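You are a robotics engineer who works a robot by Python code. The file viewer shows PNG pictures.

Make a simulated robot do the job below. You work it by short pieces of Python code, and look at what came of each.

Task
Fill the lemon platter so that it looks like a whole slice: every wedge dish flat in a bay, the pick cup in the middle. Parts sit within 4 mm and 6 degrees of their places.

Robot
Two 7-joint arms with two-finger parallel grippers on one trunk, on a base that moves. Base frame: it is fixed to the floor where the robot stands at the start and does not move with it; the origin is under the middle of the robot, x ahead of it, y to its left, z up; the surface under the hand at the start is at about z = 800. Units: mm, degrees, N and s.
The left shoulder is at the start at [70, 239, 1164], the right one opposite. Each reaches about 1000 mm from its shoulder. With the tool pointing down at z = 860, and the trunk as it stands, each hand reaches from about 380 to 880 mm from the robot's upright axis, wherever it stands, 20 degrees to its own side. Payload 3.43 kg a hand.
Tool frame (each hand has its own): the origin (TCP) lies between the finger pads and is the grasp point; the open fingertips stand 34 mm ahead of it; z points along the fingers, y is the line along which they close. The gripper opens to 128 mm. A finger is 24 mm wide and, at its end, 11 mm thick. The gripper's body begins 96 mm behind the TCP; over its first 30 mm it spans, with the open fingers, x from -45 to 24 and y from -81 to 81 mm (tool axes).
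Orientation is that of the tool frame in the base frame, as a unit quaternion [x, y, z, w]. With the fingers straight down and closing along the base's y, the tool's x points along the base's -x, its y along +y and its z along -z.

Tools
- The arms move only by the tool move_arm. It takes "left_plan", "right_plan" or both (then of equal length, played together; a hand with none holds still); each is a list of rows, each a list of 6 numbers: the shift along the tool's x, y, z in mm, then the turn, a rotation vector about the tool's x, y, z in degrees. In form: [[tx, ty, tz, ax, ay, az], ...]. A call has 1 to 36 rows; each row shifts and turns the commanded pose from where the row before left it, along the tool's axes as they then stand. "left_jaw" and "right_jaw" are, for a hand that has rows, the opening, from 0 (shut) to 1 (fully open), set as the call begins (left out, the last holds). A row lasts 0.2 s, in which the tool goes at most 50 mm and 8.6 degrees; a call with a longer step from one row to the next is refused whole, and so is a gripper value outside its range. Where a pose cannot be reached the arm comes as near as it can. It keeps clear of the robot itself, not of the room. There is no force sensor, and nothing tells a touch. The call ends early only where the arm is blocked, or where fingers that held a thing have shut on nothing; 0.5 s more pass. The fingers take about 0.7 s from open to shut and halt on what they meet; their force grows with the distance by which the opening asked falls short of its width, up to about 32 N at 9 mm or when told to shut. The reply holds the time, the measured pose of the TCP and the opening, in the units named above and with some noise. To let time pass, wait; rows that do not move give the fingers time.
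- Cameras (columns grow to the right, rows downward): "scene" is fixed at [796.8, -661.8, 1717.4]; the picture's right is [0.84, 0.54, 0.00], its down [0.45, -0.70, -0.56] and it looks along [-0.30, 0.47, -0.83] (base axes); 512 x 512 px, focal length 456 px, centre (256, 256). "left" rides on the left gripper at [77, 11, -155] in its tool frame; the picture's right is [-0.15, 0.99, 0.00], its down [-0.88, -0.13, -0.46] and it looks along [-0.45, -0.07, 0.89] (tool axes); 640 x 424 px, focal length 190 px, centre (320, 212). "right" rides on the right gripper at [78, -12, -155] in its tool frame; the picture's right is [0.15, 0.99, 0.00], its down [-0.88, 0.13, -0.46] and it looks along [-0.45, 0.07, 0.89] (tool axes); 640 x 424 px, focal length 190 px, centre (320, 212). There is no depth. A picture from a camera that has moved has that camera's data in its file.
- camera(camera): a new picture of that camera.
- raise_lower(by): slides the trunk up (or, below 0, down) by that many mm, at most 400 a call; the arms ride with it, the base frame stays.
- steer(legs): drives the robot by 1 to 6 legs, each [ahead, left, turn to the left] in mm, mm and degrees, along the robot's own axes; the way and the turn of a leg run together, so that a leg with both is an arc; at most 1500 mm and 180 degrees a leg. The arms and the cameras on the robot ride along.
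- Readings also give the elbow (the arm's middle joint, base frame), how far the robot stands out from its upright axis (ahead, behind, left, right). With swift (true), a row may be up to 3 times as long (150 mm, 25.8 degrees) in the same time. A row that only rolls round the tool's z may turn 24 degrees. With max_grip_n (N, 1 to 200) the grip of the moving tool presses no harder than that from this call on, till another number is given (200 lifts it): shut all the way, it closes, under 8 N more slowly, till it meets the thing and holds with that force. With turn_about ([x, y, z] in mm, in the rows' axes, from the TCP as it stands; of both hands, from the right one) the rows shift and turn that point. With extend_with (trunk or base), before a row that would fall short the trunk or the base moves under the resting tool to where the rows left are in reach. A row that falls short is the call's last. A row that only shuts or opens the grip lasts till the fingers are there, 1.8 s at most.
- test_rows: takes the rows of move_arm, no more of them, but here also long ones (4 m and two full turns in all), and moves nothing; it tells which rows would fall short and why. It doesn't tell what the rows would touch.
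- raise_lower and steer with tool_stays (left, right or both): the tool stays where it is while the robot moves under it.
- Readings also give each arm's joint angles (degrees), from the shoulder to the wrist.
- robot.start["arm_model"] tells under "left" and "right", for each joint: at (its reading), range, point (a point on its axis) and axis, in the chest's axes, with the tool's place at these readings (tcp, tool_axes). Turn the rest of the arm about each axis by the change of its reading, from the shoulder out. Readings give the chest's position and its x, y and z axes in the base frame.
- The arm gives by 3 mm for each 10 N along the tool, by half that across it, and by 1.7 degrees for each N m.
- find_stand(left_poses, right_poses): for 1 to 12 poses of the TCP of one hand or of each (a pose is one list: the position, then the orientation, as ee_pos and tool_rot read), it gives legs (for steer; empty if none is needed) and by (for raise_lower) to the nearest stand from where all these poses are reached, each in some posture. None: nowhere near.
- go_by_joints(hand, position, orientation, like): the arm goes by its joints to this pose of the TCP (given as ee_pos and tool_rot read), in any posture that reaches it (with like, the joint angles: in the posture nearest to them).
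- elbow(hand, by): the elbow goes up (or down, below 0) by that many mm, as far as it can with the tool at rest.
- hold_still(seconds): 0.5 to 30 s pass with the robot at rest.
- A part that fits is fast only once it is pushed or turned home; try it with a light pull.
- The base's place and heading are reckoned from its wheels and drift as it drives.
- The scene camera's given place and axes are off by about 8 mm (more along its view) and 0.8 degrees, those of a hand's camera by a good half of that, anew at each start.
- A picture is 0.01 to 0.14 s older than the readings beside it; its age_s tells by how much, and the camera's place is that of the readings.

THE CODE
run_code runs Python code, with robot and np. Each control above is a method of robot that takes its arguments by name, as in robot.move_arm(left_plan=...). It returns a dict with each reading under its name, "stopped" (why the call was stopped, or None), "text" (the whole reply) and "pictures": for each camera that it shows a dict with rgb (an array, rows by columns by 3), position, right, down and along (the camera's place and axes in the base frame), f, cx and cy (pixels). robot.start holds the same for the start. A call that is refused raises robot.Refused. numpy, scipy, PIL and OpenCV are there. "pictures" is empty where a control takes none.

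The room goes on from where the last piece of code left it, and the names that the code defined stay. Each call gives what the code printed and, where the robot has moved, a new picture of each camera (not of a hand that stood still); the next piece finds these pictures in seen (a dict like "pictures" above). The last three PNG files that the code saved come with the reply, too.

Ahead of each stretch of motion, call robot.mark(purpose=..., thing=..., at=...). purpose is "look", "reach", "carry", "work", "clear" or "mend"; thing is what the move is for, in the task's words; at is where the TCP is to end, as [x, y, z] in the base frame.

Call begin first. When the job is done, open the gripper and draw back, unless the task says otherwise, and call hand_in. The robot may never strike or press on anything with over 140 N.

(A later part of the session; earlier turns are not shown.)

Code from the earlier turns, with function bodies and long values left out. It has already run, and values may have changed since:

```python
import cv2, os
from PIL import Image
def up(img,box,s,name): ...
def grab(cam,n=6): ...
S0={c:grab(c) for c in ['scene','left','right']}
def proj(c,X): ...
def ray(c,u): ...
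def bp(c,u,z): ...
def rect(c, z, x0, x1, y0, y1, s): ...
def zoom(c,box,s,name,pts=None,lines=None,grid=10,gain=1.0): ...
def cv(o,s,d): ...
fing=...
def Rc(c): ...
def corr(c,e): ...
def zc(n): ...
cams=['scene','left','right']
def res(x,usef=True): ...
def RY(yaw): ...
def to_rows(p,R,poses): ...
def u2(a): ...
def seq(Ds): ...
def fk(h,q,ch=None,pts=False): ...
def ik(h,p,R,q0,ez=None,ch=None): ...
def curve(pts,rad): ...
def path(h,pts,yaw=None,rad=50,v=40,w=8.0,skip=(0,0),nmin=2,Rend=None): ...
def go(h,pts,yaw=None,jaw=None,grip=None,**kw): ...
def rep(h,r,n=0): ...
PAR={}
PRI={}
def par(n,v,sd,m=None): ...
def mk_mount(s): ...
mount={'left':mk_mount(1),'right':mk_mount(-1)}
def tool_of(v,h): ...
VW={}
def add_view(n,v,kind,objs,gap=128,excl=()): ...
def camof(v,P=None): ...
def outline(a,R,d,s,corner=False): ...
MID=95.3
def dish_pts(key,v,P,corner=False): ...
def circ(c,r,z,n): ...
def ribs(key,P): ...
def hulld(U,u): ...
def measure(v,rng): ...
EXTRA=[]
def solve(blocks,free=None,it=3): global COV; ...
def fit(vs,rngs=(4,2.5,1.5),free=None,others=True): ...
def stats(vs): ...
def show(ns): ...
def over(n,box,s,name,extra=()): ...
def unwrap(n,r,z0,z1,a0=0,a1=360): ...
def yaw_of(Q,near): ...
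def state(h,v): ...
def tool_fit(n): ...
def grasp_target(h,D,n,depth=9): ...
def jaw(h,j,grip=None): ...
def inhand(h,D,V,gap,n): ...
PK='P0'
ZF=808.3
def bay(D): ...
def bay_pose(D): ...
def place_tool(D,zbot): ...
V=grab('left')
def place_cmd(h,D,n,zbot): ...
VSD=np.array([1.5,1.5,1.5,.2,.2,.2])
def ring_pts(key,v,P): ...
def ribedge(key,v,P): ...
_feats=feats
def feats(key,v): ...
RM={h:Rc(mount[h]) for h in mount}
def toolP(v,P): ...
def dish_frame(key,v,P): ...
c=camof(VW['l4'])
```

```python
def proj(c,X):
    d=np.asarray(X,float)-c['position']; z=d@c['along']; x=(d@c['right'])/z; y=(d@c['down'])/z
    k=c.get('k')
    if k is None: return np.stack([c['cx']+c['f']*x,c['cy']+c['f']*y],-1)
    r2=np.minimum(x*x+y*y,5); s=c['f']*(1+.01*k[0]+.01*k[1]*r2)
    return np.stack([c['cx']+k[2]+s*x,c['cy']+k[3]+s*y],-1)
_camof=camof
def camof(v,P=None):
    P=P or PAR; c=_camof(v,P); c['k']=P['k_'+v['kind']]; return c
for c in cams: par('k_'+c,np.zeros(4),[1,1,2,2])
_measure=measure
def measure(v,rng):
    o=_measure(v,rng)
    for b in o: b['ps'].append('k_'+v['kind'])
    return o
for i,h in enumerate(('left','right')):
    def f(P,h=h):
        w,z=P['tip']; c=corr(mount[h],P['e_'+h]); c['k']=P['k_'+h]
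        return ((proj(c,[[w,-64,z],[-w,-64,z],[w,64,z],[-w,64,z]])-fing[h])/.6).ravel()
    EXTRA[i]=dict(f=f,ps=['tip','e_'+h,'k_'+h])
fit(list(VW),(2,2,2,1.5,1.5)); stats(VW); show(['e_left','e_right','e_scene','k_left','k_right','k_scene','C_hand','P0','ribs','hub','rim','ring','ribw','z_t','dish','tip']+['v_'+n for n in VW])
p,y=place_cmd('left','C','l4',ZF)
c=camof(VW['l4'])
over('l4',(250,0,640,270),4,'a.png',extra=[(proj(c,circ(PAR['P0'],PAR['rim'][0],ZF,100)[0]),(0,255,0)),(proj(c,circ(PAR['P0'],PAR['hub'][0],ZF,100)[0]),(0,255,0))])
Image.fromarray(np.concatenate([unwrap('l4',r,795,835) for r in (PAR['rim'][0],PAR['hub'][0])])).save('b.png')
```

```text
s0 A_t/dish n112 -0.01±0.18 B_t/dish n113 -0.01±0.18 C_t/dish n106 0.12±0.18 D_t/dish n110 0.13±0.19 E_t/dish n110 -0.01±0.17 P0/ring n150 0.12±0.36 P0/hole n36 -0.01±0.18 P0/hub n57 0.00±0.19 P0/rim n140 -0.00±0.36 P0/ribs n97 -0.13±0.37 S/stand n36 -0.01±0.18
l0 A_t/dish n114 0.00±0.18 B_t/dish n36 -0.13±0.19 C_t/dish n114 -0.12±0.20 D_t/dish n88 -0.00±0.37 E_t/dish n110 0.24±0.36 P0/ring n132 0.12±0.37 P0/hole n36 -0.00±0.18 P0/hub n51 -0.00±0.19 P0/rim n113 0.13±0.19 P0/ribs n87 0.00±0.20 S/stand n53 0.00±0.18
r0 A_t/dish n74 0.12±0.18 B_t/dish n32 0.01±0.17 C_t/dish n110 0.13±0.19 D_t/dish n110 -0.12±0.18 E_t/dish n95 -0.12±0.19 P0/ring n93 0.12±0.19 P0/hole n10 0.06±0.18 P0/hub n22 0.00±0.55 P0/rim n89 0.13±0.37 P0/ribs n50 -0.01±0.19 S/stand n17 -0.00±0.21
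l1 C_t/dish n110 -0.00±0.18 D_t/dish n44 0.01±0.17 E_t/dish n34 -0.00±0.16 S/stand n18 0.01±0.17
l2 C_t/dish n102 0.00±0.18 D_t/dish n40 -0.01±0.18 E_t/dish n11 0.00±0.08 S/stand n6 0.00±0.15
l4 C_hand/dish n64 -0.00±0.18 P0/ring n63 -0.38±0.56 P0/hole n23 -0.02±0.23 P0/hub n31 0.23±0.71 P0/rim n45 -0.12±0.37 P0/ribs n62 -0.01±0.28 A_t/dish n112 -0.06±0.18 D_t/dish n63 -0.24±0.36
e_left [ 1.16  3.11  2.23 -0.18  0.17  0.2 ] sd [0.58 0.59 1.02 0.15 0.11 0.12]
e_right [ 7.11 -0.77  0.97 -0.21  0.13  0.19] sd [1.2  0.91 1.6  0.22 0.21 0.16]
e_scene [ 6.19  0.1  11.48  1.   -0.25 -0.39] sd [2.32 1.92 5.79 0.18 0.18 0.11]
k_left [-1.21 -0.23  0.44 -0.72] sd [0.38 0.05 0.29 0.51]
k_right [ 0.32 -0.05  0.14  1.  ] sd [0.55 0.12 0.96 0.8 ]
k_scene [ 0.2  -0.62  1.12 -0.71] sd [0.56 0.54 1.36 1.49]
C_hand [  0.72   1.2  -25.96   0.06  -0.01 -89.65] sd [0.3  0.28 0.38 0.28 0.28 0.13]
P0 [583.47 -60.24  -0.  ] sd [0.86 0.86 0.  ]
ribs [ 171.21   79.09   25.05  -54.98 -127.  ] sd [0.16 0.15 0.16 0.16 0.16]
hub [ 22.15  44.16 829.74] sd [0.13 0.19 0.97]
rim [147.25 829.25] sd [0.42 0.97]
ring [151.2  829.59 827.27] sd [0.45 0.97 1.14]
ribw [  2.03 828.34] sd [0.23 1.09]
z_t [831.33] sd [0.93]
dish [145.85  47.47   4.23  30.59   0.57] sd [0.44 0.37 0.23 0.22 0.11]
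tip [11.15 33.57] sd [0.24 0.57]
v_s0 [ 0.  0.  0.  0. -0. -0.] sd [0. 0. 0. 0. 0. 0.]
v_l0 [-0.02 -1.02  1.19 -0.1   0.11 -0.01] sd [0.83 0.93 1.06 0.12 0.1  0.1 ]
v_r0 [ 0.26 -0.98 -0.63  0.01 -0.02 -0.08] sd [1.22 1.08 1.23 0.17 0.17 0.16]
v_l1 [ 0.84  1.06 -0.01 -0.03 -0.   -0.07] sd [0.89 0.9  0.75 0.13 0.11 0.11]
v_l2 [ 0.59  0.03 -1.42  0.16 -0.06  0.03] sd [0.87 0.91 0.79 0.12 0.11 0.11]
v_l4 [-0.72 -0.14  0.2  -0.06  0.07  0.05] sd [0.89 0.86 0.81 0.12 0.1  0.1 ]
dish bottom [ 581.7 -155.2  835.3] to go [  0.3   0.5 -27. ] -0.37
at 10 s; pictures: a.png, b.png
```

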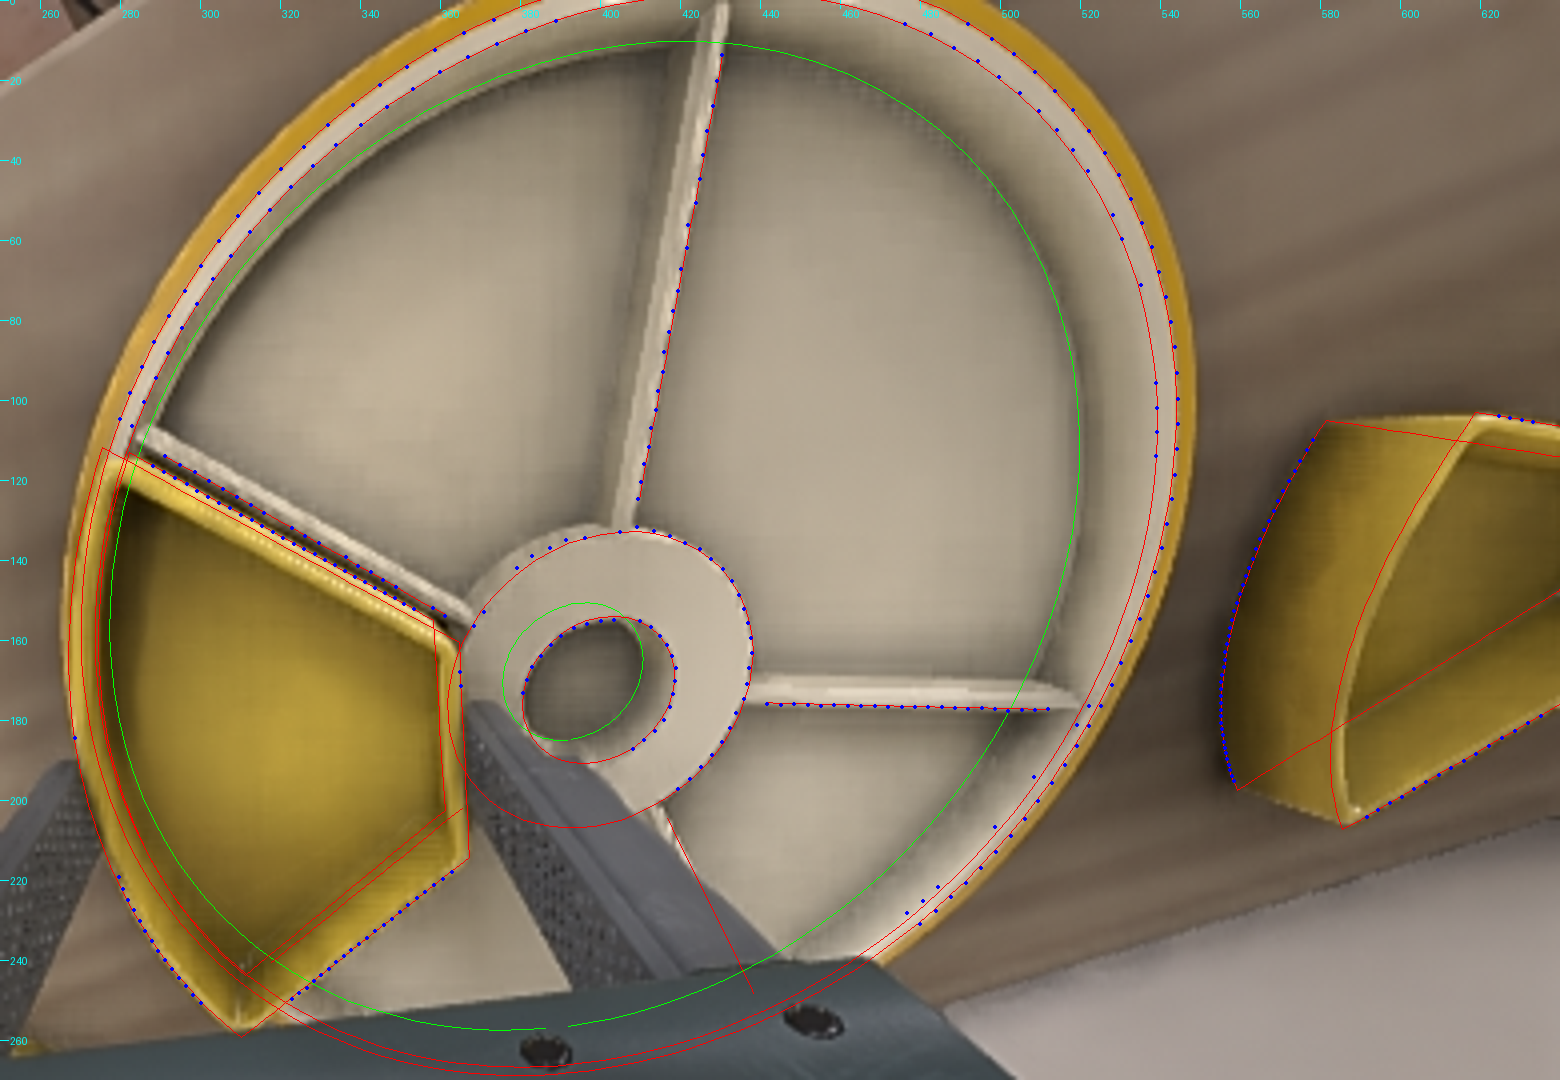

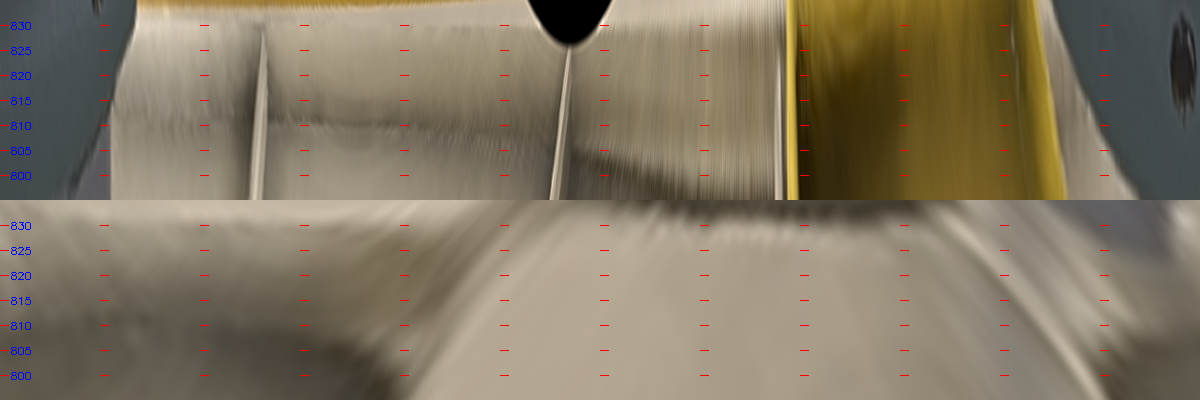

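```python
for c in cams: par('k_'+c,np.zeros(4),[.1,.05,.2,.2])
fit(list(VW),(2,2,1.5,1.5))
def zc2(V,box,s,name,lo=60,hi=230):
    q=dict(V); q['rgb']=np.clip((V['flt']-lo)*255/(hi-lo),0,255).astype(np.uint8); return zoom(q,box,s,name)
zc2(V,(265,0,450,130),8,'a.png',50,220)
zc2(V,(355,110,545,230),8,'b.png',70,220)
```

```text
at 10 s; pictures: a.png, b.png
```

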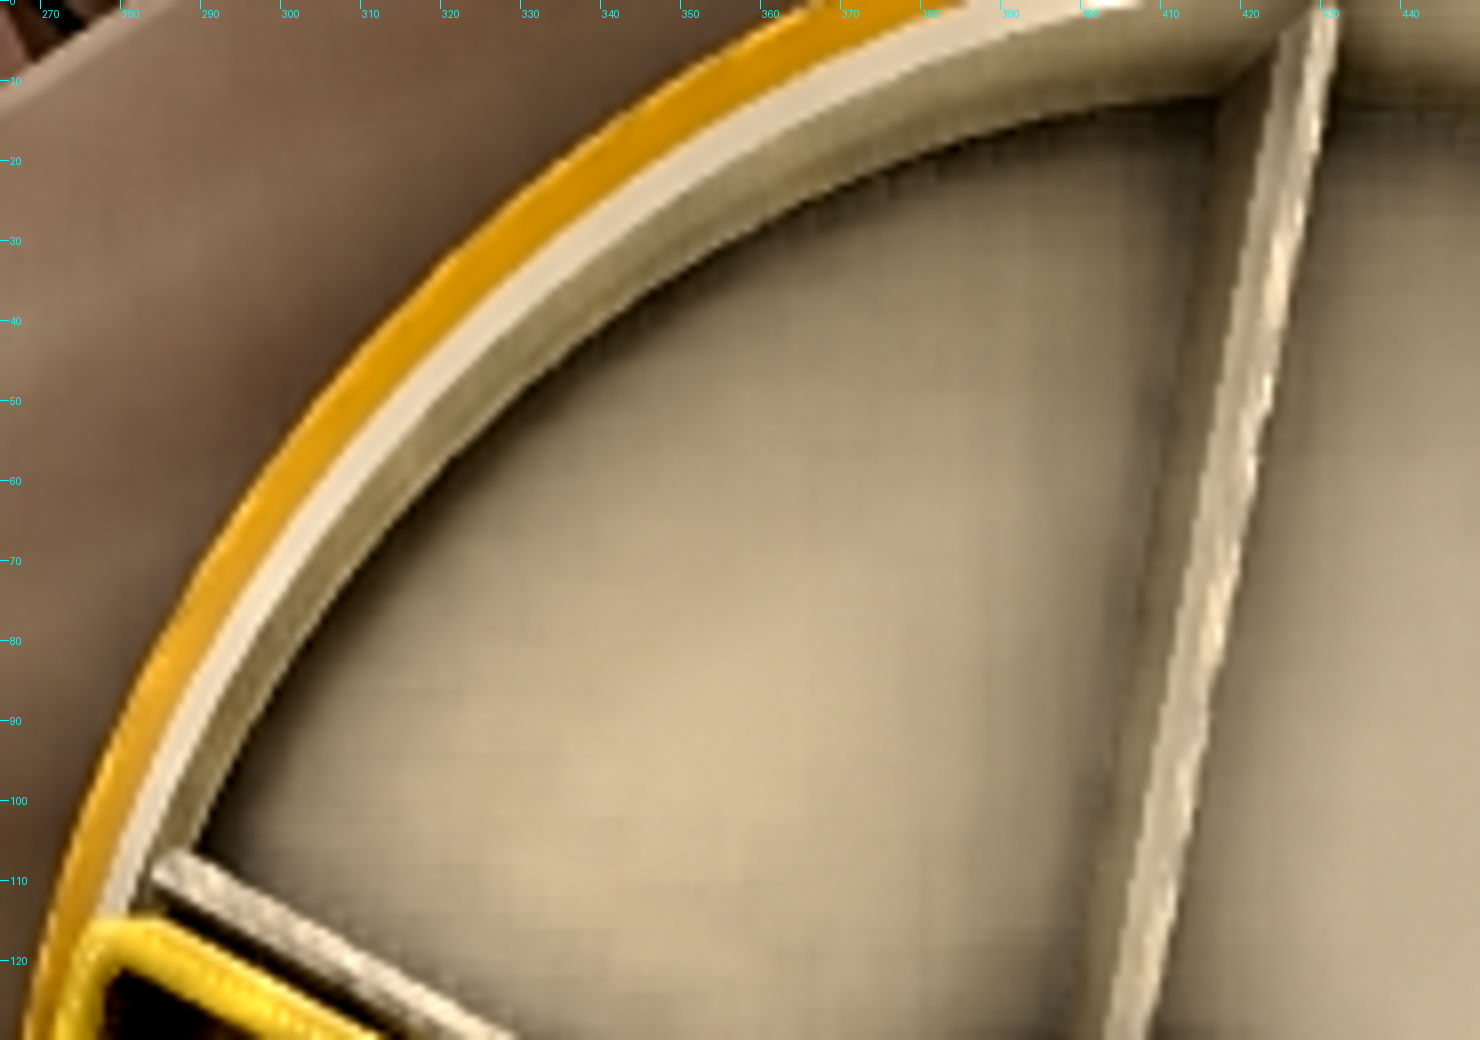

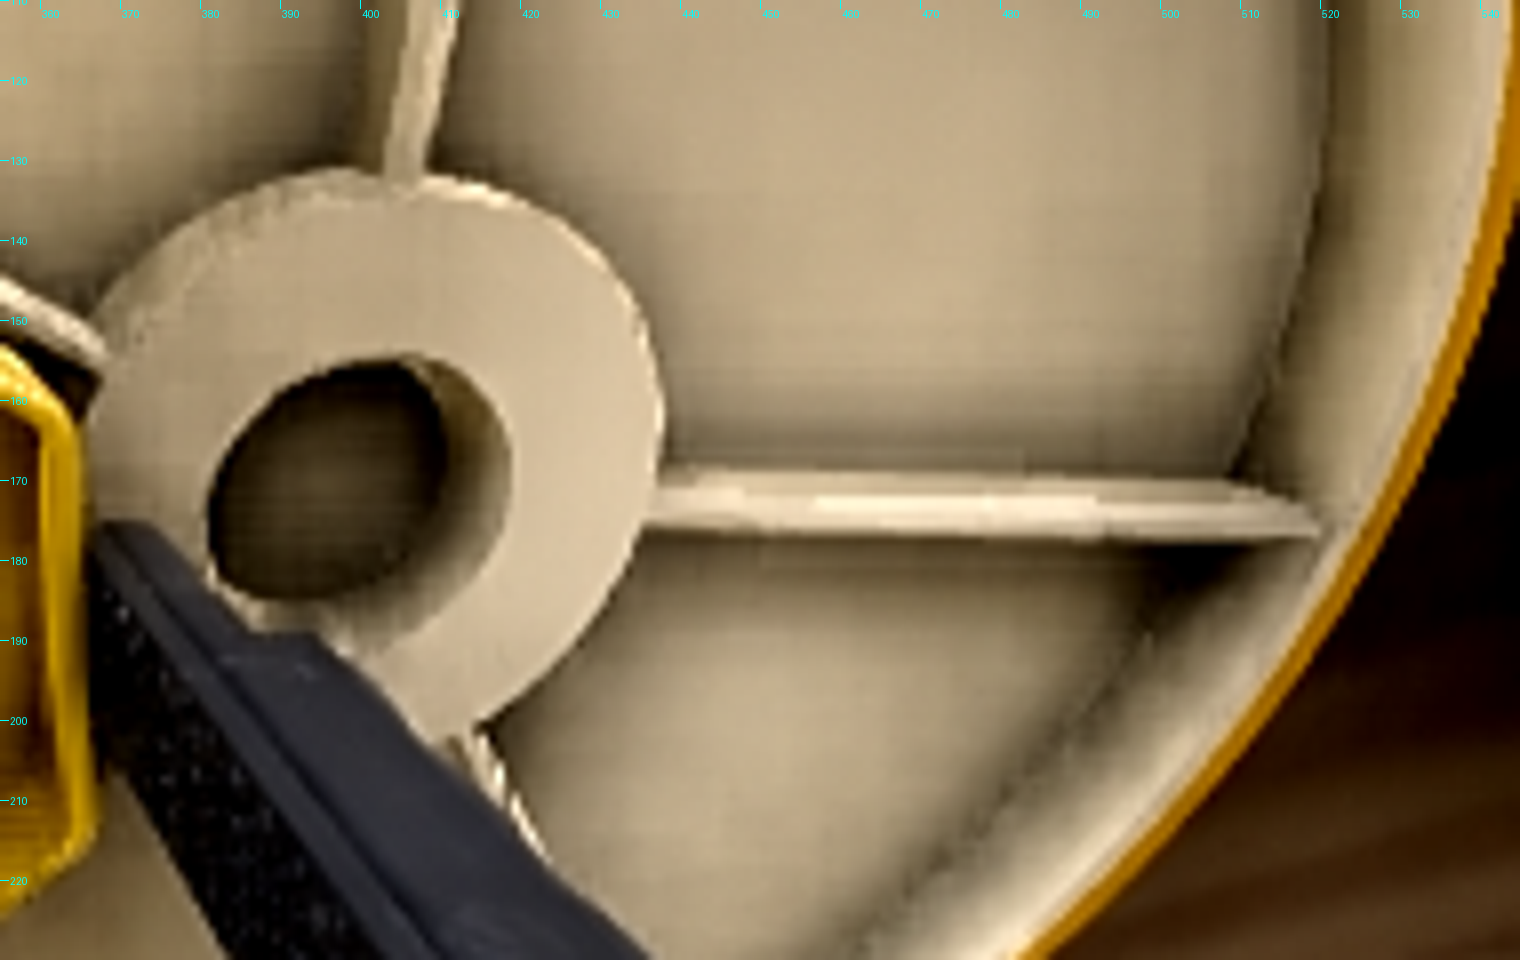

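```python
U=np.r_[np.array([(197,850),(330,600),(530,385),(800,200),(1000,125),(1215,95)])/8+[265,0],np.array([(1330,100),(1315,230),(1280,350),(1232,470),(1150,630),(1000,800),(870,930)])/8+[355,110]]
c=camof(VW['l4'])
for z in (808,810,812,814,816): print(z,np.linalg.norm(bp(c,U,z)[:,:2]-PAR['P0'][:2],axis=1).round(1))
U2=np.array([(92,320),(170,238),(250,190),(330,168)])/8+[355,110]
U3=np.array([(410,368),(447,440),(430,520),(370,582),(290,600),(230,580)])/8+[355,110]
for z in (808,810,812,814,816): print(z,'hub',np.linalg.norm(bp(c,U2,z)[:,:2]-PAR['P0'][:2],axis=1).round(1),'hole',np.linalg.norm(bp(c,U3,z)[:,:2]-PAR['P0'][:2],axis=1).round(1))
show(['hub','rim','dish','z_t'])
place_cmd('left','C','l4',812)
```

```text
808 [144.6 145.3 145.1 145.7 145.9 145.7 147.7 148.4 148.1 148.1 149.2 146.3 147.8]
810 [144.3 145.  144.7 145.2 145.3 145.  145.9 146.5 146.2 146.1 147.1 144.2 145.6]
812 [144.  144.8 144.4 144.8 144.7 144.4 144.1 144.7 144.3 144.1 145.  142.  143.5]
814 [143.8 144.5 144.  144.3 144.2 143.7 142.4 142.8 142.3 142.1 142.9 139.9 141.3]
816 [143.5 144.2 143.7 143.9 143.6 143.  140.6 141.  140.4 140.1 140.8 137.8 139.1]
808 hub [43.  43.4 44.  44.5] hole [20.8 22.2 23.3 23.5 21.9 20.5]
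810 hub [43.6 43.9 44.4 44.7] hole [20.5 21.4 22.2 22.4 21.2 20.2]
812 hub [44.2 44.5 44.8 44.9] hole [20.3 20.6 21.1 21.3 20.5 20. ]
814 hub [44.8 45.  45.2 45.1] hole [20.1 19.8 20.  20.3 19.8 19.8]
816 hub [45.3 45.5 45.6 45.4] hole [20.  19.  18.9 19.2 19.1 19.7]
hub [ 22.07  44.05 829.41] sd [0.12 0.18 0.93]
rim [146.9  828.64] sd [0.37 0.93]
dish [145.78  47.52   4.26  29.93   0.59] sd [0.41 0.36 0.22 0.2  0.11]
z_t [830.86] sd [0.9]
dish bottom [ 581.4 -155.2  835.3] to go [  0.2   0.3 -23.3] -0.38
at 10 s; pictures: none, as the robot has not moved
```

```python
def zfloor(): return PAR['hub'][2]-17.4
def bay_pose(D):
    R,d=PAR['dish'][:2]; a=bay(D); rm=95.0
    return PAR[PK][:2]+(rm-((R+d)/2-MID))*u2(a),a
p,y=place_cmd('left','C','l4',zfloor()-.5)
r=go('left',[p+[0,0,19],p],yaw=y,rad=2,v=8,skip=(0,15))
V=grab('left'); state('left',V)
def ringmask(V,h,D):
    # where the held dish's edge is seen against the platter's yellow rim
    c=corr(V,PAR['e_'+h]); a=bay(D)+np.linspace(-1,1,30)*(PAR['a_'+D][0]); o=[]
    for r in (149,160): o.append(proj(c,np.c_[PAR[PK][:2]+r*u2(a).T,np.full(30,827)]))
    return [np.r_[o[0],o[1][::-1]].round().tolist()]
def check_held(h,D,V,gap,n,objs):
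    k=D+'_hand'+n; par(k,PAR[D+'_hand'],[1,1,2,2,2,1])
    add_view(n,V,h,[k,PK]+objs,gap=gap,excl=ringmask(V,h,D)); fit([n],(3,2,1.5),free=[k,'v_'+n],others=False); stats([n]); show([D+'_hand',k,'v_'+n])
    t,Q=dish_frame(k,VW[n],PAR); xy,a=bay_pose(D); b=t-Q[:,2]*PAR['dish'][3]
    print('bottom minus place',(b-[*xy,zfloor()]).round(1),'yaw',round((np.degrees(np.arctan2(Q[1,0],Q[0,0]))-a+180)%360-180,2),'tilt',np.degrees(Q[:2,2]).round(1))
check_held('left','C',V,98,'l5',['A_t','D_t'])
over('l5',(240,60,480,280),5,'a.png')
```

```text
dish bottom [ 581.4 -155.2  835.3] to go [  0.2   1.  -23.8] -0.38
left rows 6 stopped None t 11.4 cmd [ 582.6 -156.6  866.8] read-cmd [-0.7  0.2  3.5] [ 0.11 -0.    0.11] gap 97.9 q [85.2, -4.5, -92.0, 76.2, -94.4, 87.3, -100.5]
tool by camera [ 582.2 -154.   869.4] minus cmd [-0.5  2.6  2.6] [ 0.13 -0.03  0.01]
l5 C_handl5/dish n66 0.00±0.18 P0/ring n15 -0.17±0.25 P0/hole n18 0.24±1.67 P0/hub n29 -0.81±1.20 P0/rim n37 -0.41±0.79 P0/ribs n44 -0.75±1.12 A_t/dish n113 -0.14±0.22 D_t/dish n50 -0.35±0.52
C_hand [  0.66   1.21 -25.93   0.02  -0.01 -89.67] sd 
C_handl5 [  1.51   1.38 -26.85  -0.58  -0.41 -89.43] sd [0.43 0.27 0.45 0.94 0.9  0.22]
v_l5 [-1.76 -0.04 -1.25 -0.03  0.15  0.01] sd [0.17 0.2  0.06 0.05 0.02 0.02]
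bottom minus place [1.2 0.4 1.8] yaw 0.13 tilt [0.5 0.1]
at 11 s; pictures: scene, left, a.png
```

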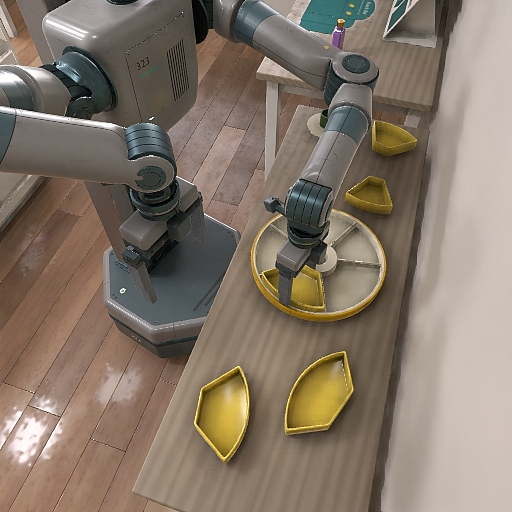

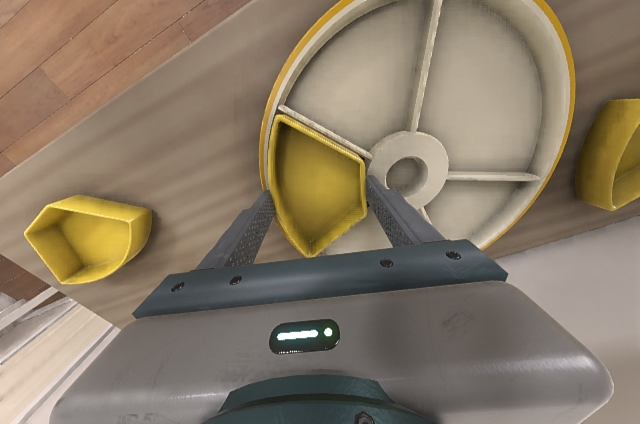

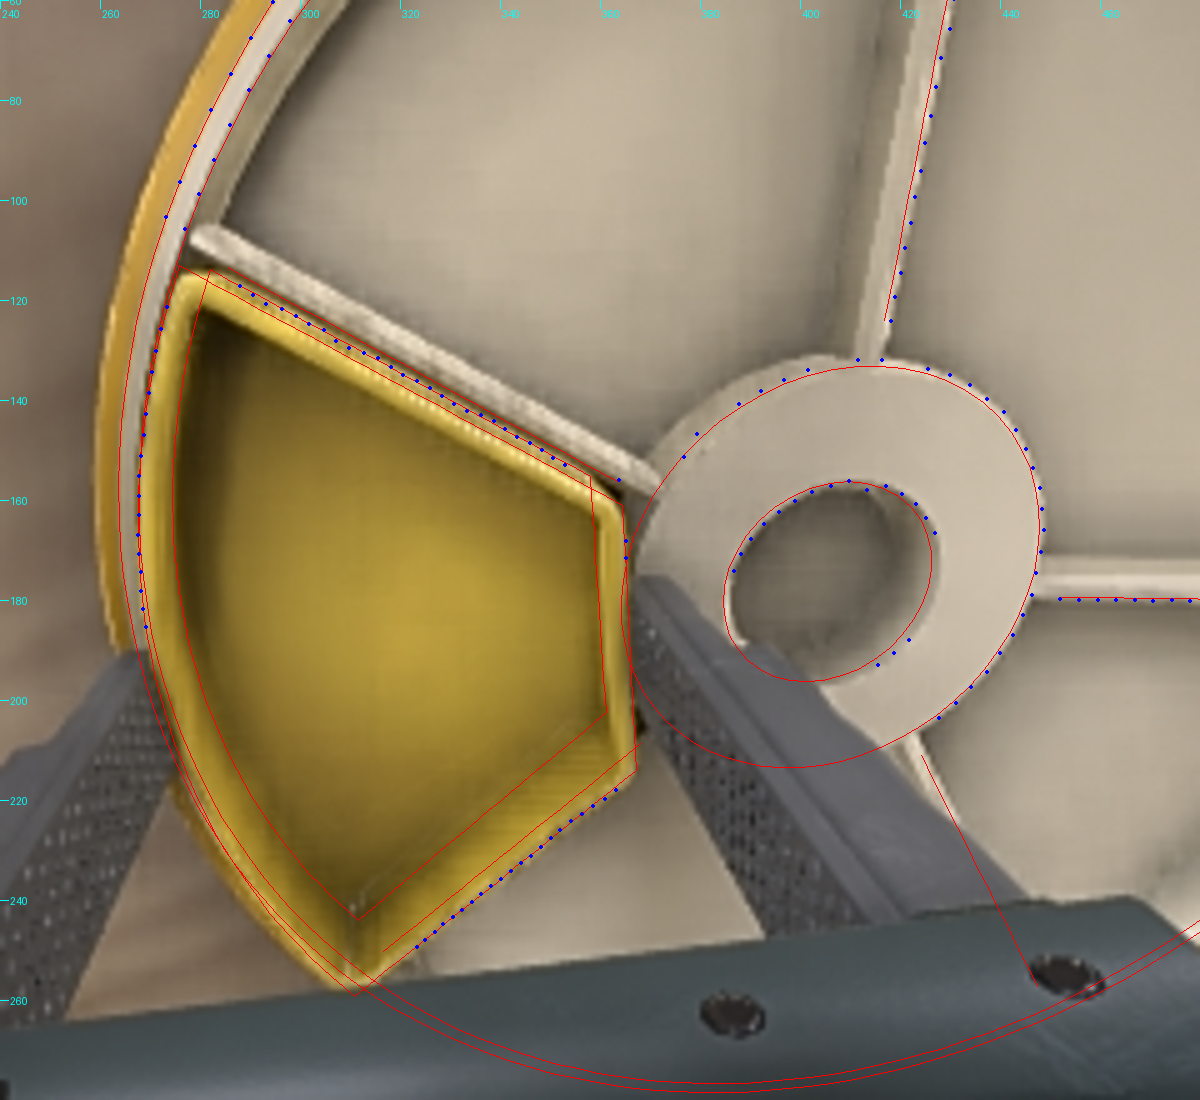

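```python
def check_held(h,D,V,gap,n,objs,loose=True):
    global PK
    k=D+'_hand'+n; par(k,PAR[D+'_hand'],[.5,.5,1,1,1,.5] if loose else .01)
    par('P'+n,PAR[PK],[3,3,2]); PK='P'+n
    add_view(n,V,h,[k,PK]+objs,gap=gap,excl=ringmask(V,h,D)); fit([n],(3,2,2,1.5),free=[k,'v_'+n,PK],others=False); stats([n]); show([D+'_hand',k,'v_'+n,'P0',PK])
    t,Q=dish_frame(k,VW[n],PAR); xy,a=bay_pose(D); b=t-Q[:,2]*PAR['dish'][3]
    print('bottom minus place',(b-[*xy,zfloor()]).round(1),'yaw',round((np.degrees(np.arctan2(Q[1,0],Q[0,0]))-a+180)%360-180,2),'tilt',np.degrees(Q[:2,2]).round(1))
check_held('left','C',VW['l4'],98,'l4b',['A_t','D_t']); VW.pop('l4b')
check_held('left','C',V,98,'l5',['A_t','D_t'])
over('l5',(240,0,640,280),4,'a.png')
S=grab('scene'); 
zoom(S,(245,200,395,330),8,'b.png')
d=dict(S); d['rgb']=np.clip(128+2*(S['flt']-S0['scene']['flt']),0,255).astype(np.uint8); zoom(d,(170,190,410,470),4,'c.png')
```

```text
l4b C_handl4b/dish n62 0.00±0.17 Pl4b/ring n63 -0.82±1.22 Pl4b/hole n21 0.29±0.79 Pl4b/hub n29 0.29±0.57 Pl4b/rim n48 -0.38±0.69 Pl4b/ribs n63 -0.57±1.02 A_t/dish n112 -0.12±0.37 D_t/dish n64 -0.13±0.37
C_hand [  0.66   1.21 -25.93   0.02  -0.01 -89.67] sd 
C_handl4b [  0.58   1.24 -26.05   0.23  -0.06 -89.67] sd [0.27 0.24 0.44 0.65 0.62 0.19]
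v_l4b [ 0.71 -0.63 -0.97 -0.04  0.04  0.01] sd [0.27 0.21 0.06 0.05 0.02 0.02]
P0 [583.19 -60.6   -0.  ] sd 
Pl4b [582.12 -58.36   0.16] sd [0.13 0.18 0.08]
bottom minus place [ 0.  -1.7 24.6] yaw 0.26 tilt [-0.4  0. ]
l5 C_handl5/dish n61 0.01±0.19 Pl5/ring n53 -0.94±1.39 Pl5/hole n22 0.44±1.02 Pl5/hub n34 0.54±1.02 Pl5/rim n33 -0.55±1.00 Pl5/ribs n58 -0.23±0.37 A_t/dish n113 -0.13±0.38 D_t/dish n50 -0.35±0.52
C_hand [  0.66   1.21 -25.93   0.02  -0.01 -89.67] sd 
C_handl5 [  1.17   1.28 -26.77   0.11  -0.45 -89.55] sd [0.31 0.21 0.41 0.65 0.69 0.21]
v_l5 [ 0.82 -0.8  -1.18 -0.04 -0.05 -0.04] sd [0.28 0.2  0.07 0.05 0.02 0.02]
P0 [583.19 -60.6   -0.  ] sd 
Pl5 [582.25 -57.39   0.19] sd [0.18 0.18 0.08]
bottom minus place [ 1.5 -1.1  1.4] yaw -0.21 tilt [-0.2  0.4]
at 11 s; pictures: a.png, b.png, c.png
```

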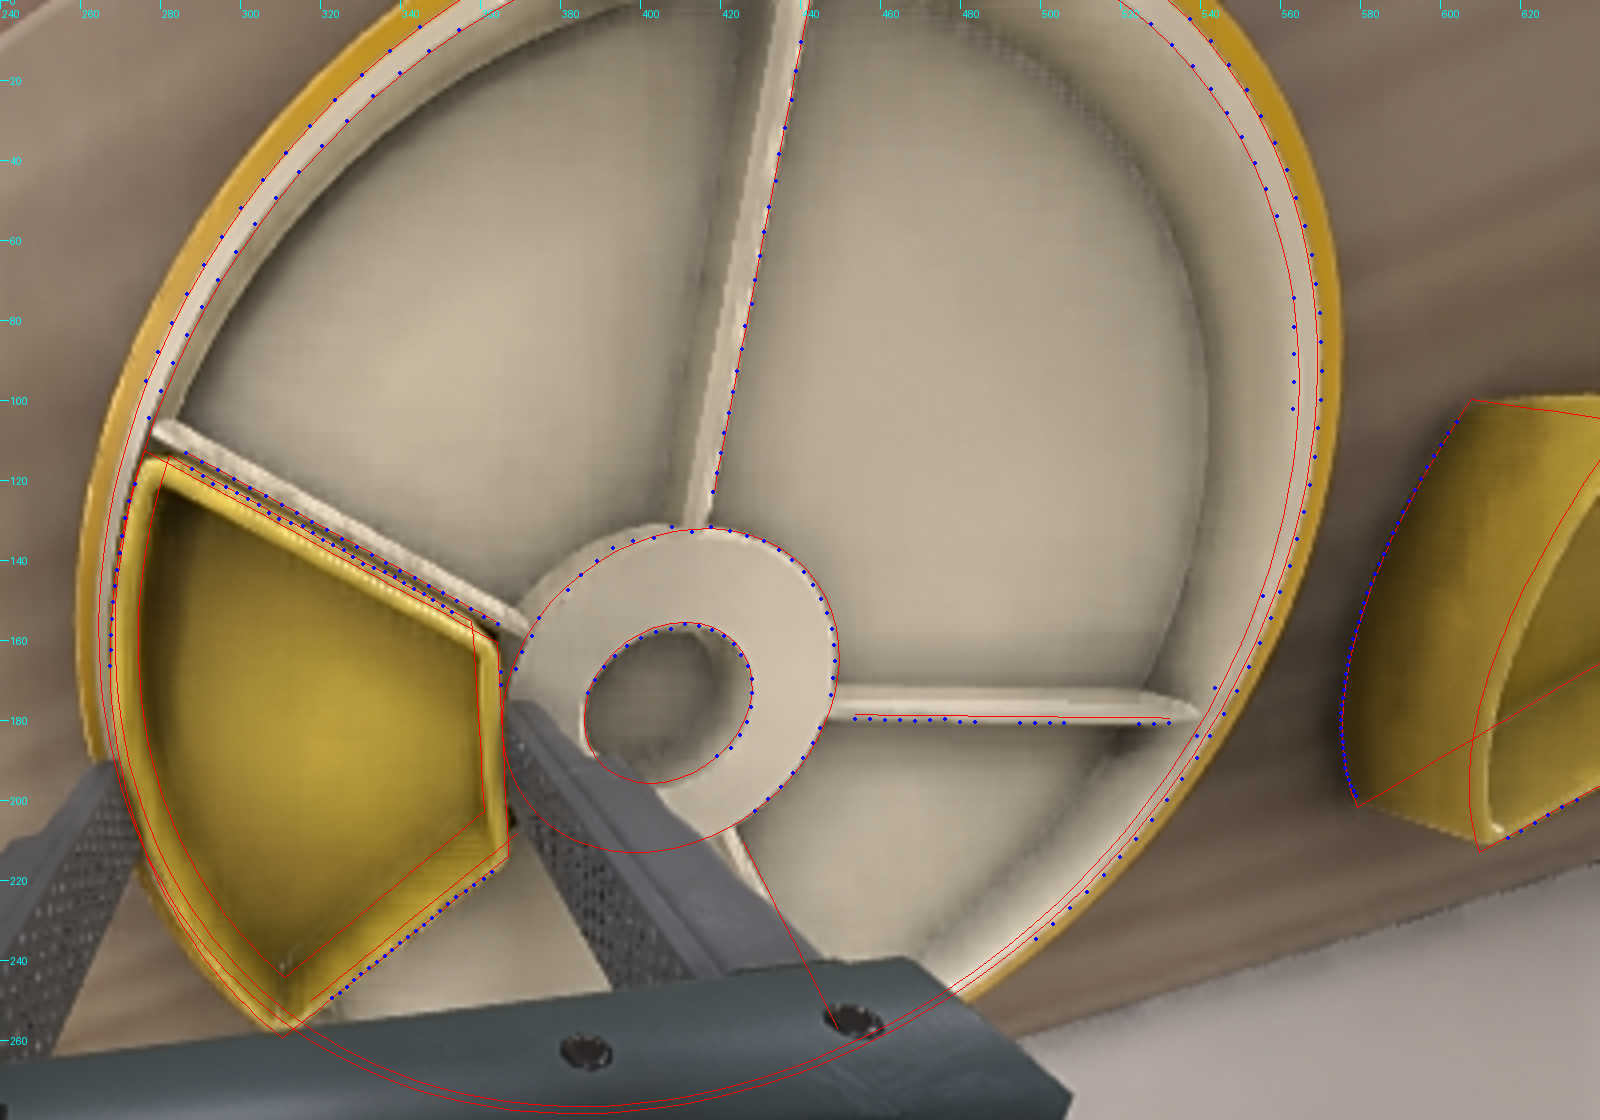

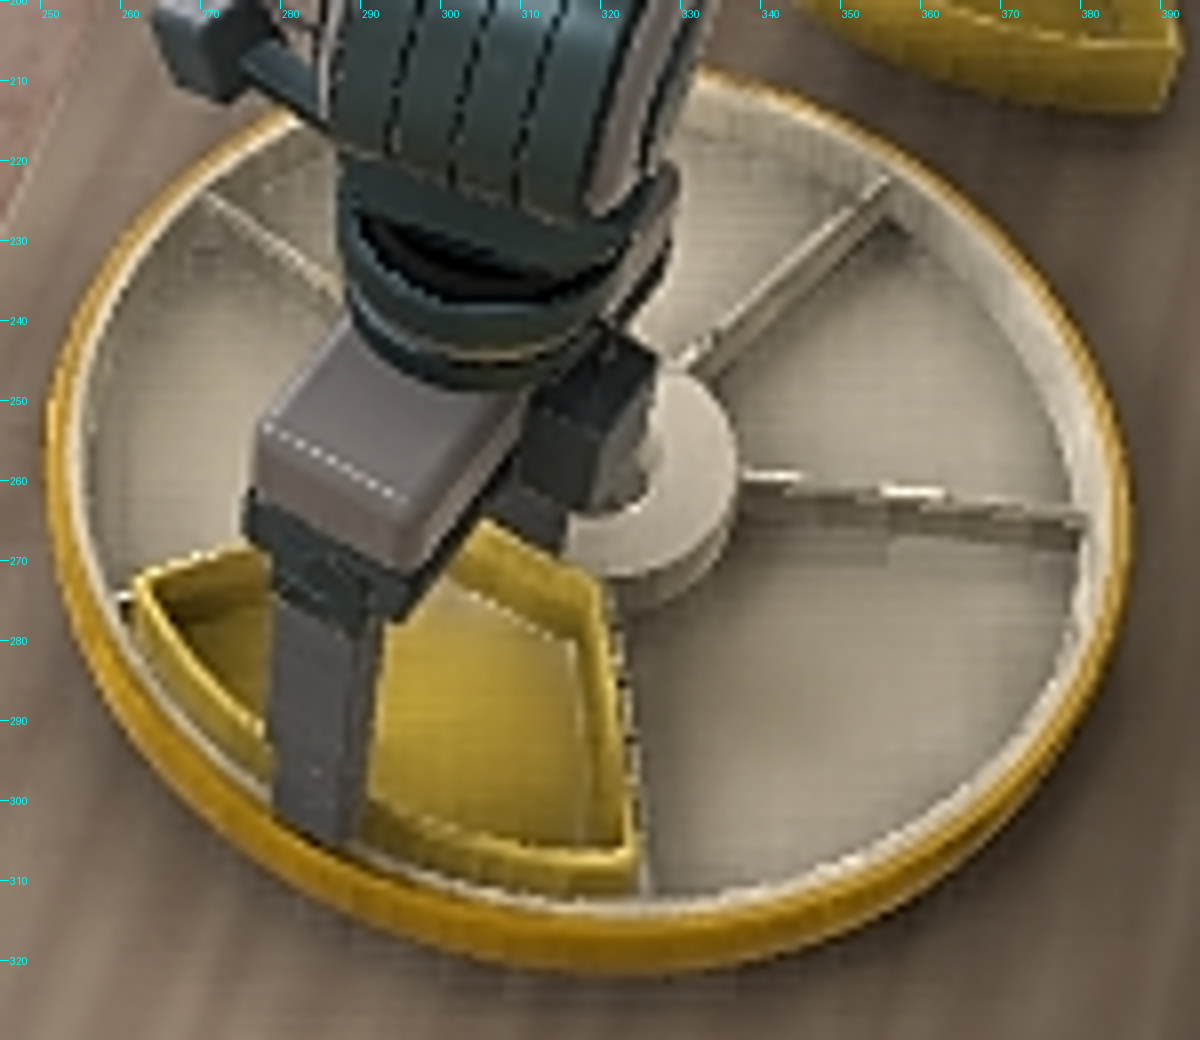

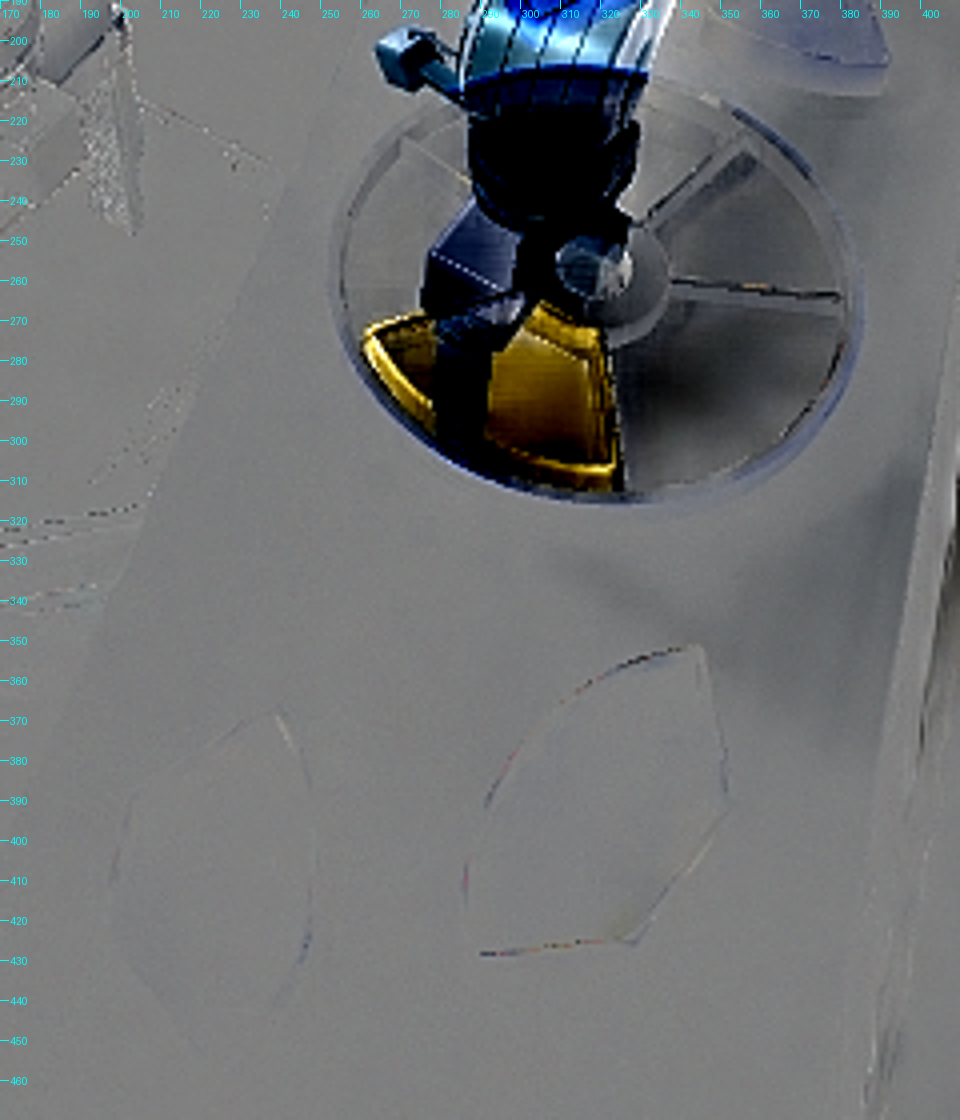

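```python
PK='P0'; VW['l5']['objs']=['C_handl5','P0','A_t','D_t']
def proj(c,X):
    d=np.asarray(X,float)-c['position']; z=d@c['along']; x=(d@c['right'])/z; y=(d@c['down'])/z
    k=c.get('k')
    if k is None: return np.stack([c['cx']+c['f']*x,c['cy']+c['f']*y],-1)
    r2=np.minimum(x*x+y*y,4.5); s=c['f']*(1+.01*(k[0]+k[1]*r2+k[4]*r2*r2))
    return np.stack([c['cx']+k[2]+s*x,c['cy']+k[3]+s*y*(1+.01*k[5])],-1)
for c in cams: par('b_'+c,np.zeros(4),.4)
BI=dict(dish=(0,1),cup=(0,1),ring=(1,1),hole=(2,-1),hub=(2,1),stand=(2,1),rim=(3,-1),ribs=(3,1))
def measure(v,rng):
    o=_measure(v,rng)
    for b in o:
        i,s=BI[b['name'][2]]; b['ps']+=['k_'+v['kind'],'b_'+v['kind']]
        b['f']=lambda P,f=b['f'],i=i,s=s/b['sg'],k='b_'+v['kind']: f(P)+s*P[k][i]
    return o
def cost(): return sum(np.log1p(b['f'](PAR)**2).sum() for v in VW.values() for b in v['blocks']),sum(len(b['um']) for v in VW.values() for b in v['blocks'])
for sd in ([.01]*6,[.01,1,.01,.01,.5,.01],[1,1,2,2,.5,1]):
    for c in cams: par('k_'+c,np.zeros(6),sd)
    fit(list(VW),(3,2.5,2,2,2)); print(sd,cost()); stats(['l4','l5']); show(['e_left','k_left','k_right','k_scene','b_left','b_right','b_scene','P0','hub','rim','ring','z_t','dish']+['v_'+n for n in VW])
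```

```text
[0.01, 0.01, 0.01, 0.01, 0.01, 0.01] (np.float64(599.8029465567321), 3970)
l4 C_hand/dish n64 0.02±0.12 P0/ring n62 -0.06±0.19 P0/hole n23 0.06±0.46 P0/hub n32 -0.08±0.82 P0/rim n42 -0.11±0.26 P0/ribs n66 -0.05±0.24 A_t/dish n113 0.08±0.13 D_t/dish n64 -0.15±0.24
l5 C_handl5/dish n61 0.08±0.13 P0/ring n53 -0.18±0.27 P0/hole n22 -0.20±0.45 P0/hub n34 0.36±0.86 P0/rim n36 -0.24±0.53 P0/ribs n65 -0.14±0.32 A_t/dish n113 0.08±0.25 D_t/dish n50 -0.17±0.42
e_left [ 0.45  3.49 -0.59 -0.25  0.24  0.14] sd [0.39 0.42 0.56 0.08 0.08 0.1 ]
k_left [-0.   -0.01  0.   -0.   -0.01 -0.  ] sd [0.01 0.01 0.01 0.01 0.01 0.01]
k_right [ 0. -0. -0.  0. -0. -0.] sd [0.01 0.01 0.01 0.01 0.01 0.01]
k_scene [ 0. -0.  0.  0. -0. -0.] sd [0.01 0.01 0.01 0.01 0.01 0.01]
b_left [-0.04 -0.51  0.05  0.58] sd [0.05 0.12 0.11 0.11]
b_right [-0.08 -0.73  0.09  0.63] sd [0.05 0.12 0.12 0.11]
b_scene [-0.08 -0.71  0.    0.54] sd [0.04 0.11 0.08 0.09]
P0 [583.62 -58.78  -0.  ] sd [0.49 0.48 0.  ]
hub [ 22.32  44.09 829.22] sd [0.18 0.21 0.64]
rim [148.35 828.78] sd [0.37 0.64]
ring [152.15 829.18 825.57] sd [0.39 0.63 0.92]
z_t [830.56] sd [0.59]
dish [145.56  47.24   4.09  30.56   0.66] sd [0.39 0.34 0.22 0.2  0.1 ]
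v_s0 [ 0.  0.  0.  0. -0. -0.] sd [0. 0. 0. 0. 0. 0.]
v_l0 [ 1.5  -1.1  -0.68 -0.15 -0.05  0.01] sd [0.6  0.77 0.64 0.1  0.06 0.06]
v_r0 [ 1.56 -0.67  0.92  0.03  0.06 -0.09] sd [0.94 0.86 1.08 0.17 0.16 0.16]
v_l1 [ 1.44  0.13  0.49 -0.07 -0.07  0.02] sd [0.79 0.78 0.54 0.12 0.1  0.08]
v_l2 [ 1.17 -1.03 -0.37  0.09 -0.08  0.14] sd [0.76 0.77 0.47 0.11 0.09 0.08]
v_l4 [0.77 0.35 0.13 0.08 0.01 0.03] sd [0.4  0.49 0.36 0.09 0.06 0.06]
v_l5 [-0.44  0.04 -0.14  0.01  0.03 -0.04] sd [0.36 0.36 0.36 0.06 0.06 0.06]
[0.01, 1, 0.01, 0.01, 0.5, 0.01] (np.float64(588.8838587771555), 3969)
l4 C_hand/dish n64 -0.03±0.14 P0/ring n62 -0.01±0.19 P0/hole n23 -0.01±0.21 P0/hub n31 -0.07±0.79 P0/rim n42 -0.08±0.27 P0/ribs n66 -0.05±0.26 A_t/dish n113 -0.03±0.22 D_t/dish n64 -0.04±0.14
l5 C_handl5/dish n61 -0.03±0.14 P0/ring n53 -0.13±0.20 P0/hole n23 -0.14±0.32 P0/hub n32 0.36±0.81 P0/rim n36 -0.20±0.47 P0/ribs n65 -0.05±0.26 A_t/dish n113 -0.03±0.24 D_t/dish n50 -0.16±0.24
e_left [ 0.47  3.41 -0.44 -0.27  0.23  0.13] sd [0.4  0.43 0.56 0.09 0.08 0.1 ]
k_left [-0.   -0.37  0.   -0.    0.06 -0.  ] sd [0.01 0.1  0.01 0.01 0.03 0.01]
k_right [ 0.   -0.05 -0.    0.    0.    0.  ] sd [0.01 0.28 0.01 0.01 0.06 0.01]
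k_scene [ 0.   -0.6   0.    0.   -0.05 -0.  ] sd [0.01 0.56 0.01 0.01 0.5  0.01]
b_left [-0.03 -0.5   0.04  0.58] sd [0.06 0.13 0.11 0.11]
b_right [-0.09 -0.69  0.07  0.6 ] sd [0.05 0.13 0.12 0.11]
b_scene [-0.09 -0.67 -0.01  0.52] sd [0.04 0.11 0.08 0.09]
P0 [583.41 -58.74  -0.  ] sd [0.5  0.49 0.  ]
hub [ 22.25  44.02 829.45] sd [0.18 0.21 0.64]
rim [148.21 829.29] sd [0.37 0.65]
ring [151.96 829.77 825.95] sd [0.4  0.65 0.92]
z_t [831.39] sd [0.62]
dish [145.59  47.36   4.2   30.77   0.59] sd [0.39 0.34 0.22 0.22 0.1 ]
v_s0 [ 0.  0.  0.  0. -0. -0.] sd [0. 0. 0. 0. 0. 0.]
v_l0 [ 0.99 -1.33 -0.62 -0.16  0.02  0.03] sd [0.61 0.77 0.66 0.1  0.07 0.06]
v_r0 [ 1.56 -0.74  0.84  0.03  0.07 -0.09] sd [1.04 0.87 1.08 0.17 0.16 0.16]
v_l1 [ 1.49  0.36 -0.17 -0.09 -0.11 -0.04] sd [0.79 0.79 0.56 0.12 0.1  0.08]
v_l2 [ 1.2  -0.68 -1.03  0.09 -0.14  0.06] sd [0.76 0.78 0.5  0.11 0.09 0.08]
v_l4 [0.78 0.19 0.22 0.05 0.02 0.05] sd [0.4  0.49 0.36 0.09 0.06 0.06]
v_l5 [-0.41  0.02 -0.05  0.02  0.03 -0.02] sd [0.36 0.36 0.36 0.06 0.06 0.06]
[1, 1, 2, 2, 0.5, 1] (np.float64(577.5770604495176), 3966)
l4 C_hand/dish n64 -0.02±0.16 P0/ring n62 -0.07±0.11 P0/hole n23 0.10±0.22 P0/hub n31 -0.11±0.77 P0/rim n42 -0.03±0.23 P0/ribs n66 -0.09±0.23 A_t/dish n112 -0.02±0.16 D_t/dish n64 -0.03±0.21
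l5 C_handl5/dish n61 -0.02±0.16 P0/ring n53 -0.07±0.27 P0/hole n23 -0.14±0.32 P0/hub n32 0.40±0.84 P0/rim n35 -0.17±0.44 P0/ribs n65 -0.08±0.24 A_t/dish n113 -0.02±0.22 D_t/dish n50 -0.15±0.23
e_left [ 0.71  3.07  1.46 -0.1   0.24  0.12] sd [0.48 0.81 0.96 0.14 0.08 0.1 ]
k_left [-0.78 -0.34  0.25 -0.89  0.05  0.01] sd [0.4  0.11 0.27 0.83 0.04 0.17]
k_right [ 0.53 -0.3  -1.08  1.19  0.05 -0.17] sd [0.57 0.32 0.98 1.06 0.06 0.29]
k_scene [ 0.25 -0.3   1.5  -1.29 -0.02 -0.48] sd [0.58 0.6  1.4  1.66 0.5  0.28]
b_left [-0.02 -0.46  0.03  0.53] sd [0.06 0.13 0.11 0.11]
b_right [-0.03 -0.67  0.06  0.58] sd [0.07 0.13 0.12 0.11]
b_scene [-0.05 -0.64 -0.03  0.49] sd [0.05 0.11 0.08 0.09]
P0 [583.4  -58.77  -0.  ] sd [0.5  0.49 0.  ]
hub [ 22.22  44.02 829.41] sd [0.18 0.21 0.66]
rim [148.08 829.28] sd [0.41 0.66]
ring [151.82 829.75 825.71] sd [0.44 0.66 0.96]
z_t [831.36] sd [0.63]
dish [145.56  47.47   4.26  30.68   0.59] sd [0.41 0.34 0.22 0.24 0.11]
v_s0 [ 0. -0.  0.  0. -0. -0.] sd [0. 0. 0. 0. 0. 0.]
v_l0 [ 1.25 -1.8   1.33 -0.17  0.02  0.03] sd [0.69 1.   1.08 0.11 0.07 0.06]
v_r0 [ 0.89 -0.08 -0.2  -0.02  0.01 -0.09] sd [1.16 1.13 1.23 0.17 0.17 0.16]
v_l1 [ 1.39  0.28  0.25 -0.09 -0.09 -0.04] sd [0.81 0.82 0.59 0.12 0.1  0.08]
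v_l2 [ 1.05 -0.68 -1.13  0.09 -0.12  0.07] sd [0.77 0.81 0.55 0.12 0.09 0.09]
v_l4 [0.84 0.18 0.33 0.07 0.01 0.05] sd [0.4  0.49 0.36 0.09 0.06 0.06]
v_l5 [-0.38  0.02 -0.13  0.03  0.03 -0.03] sd [0.37 0.36 0.36 0.06 0.06 0.06]
at 11 s; pictures: none, as the robot has not moved
```

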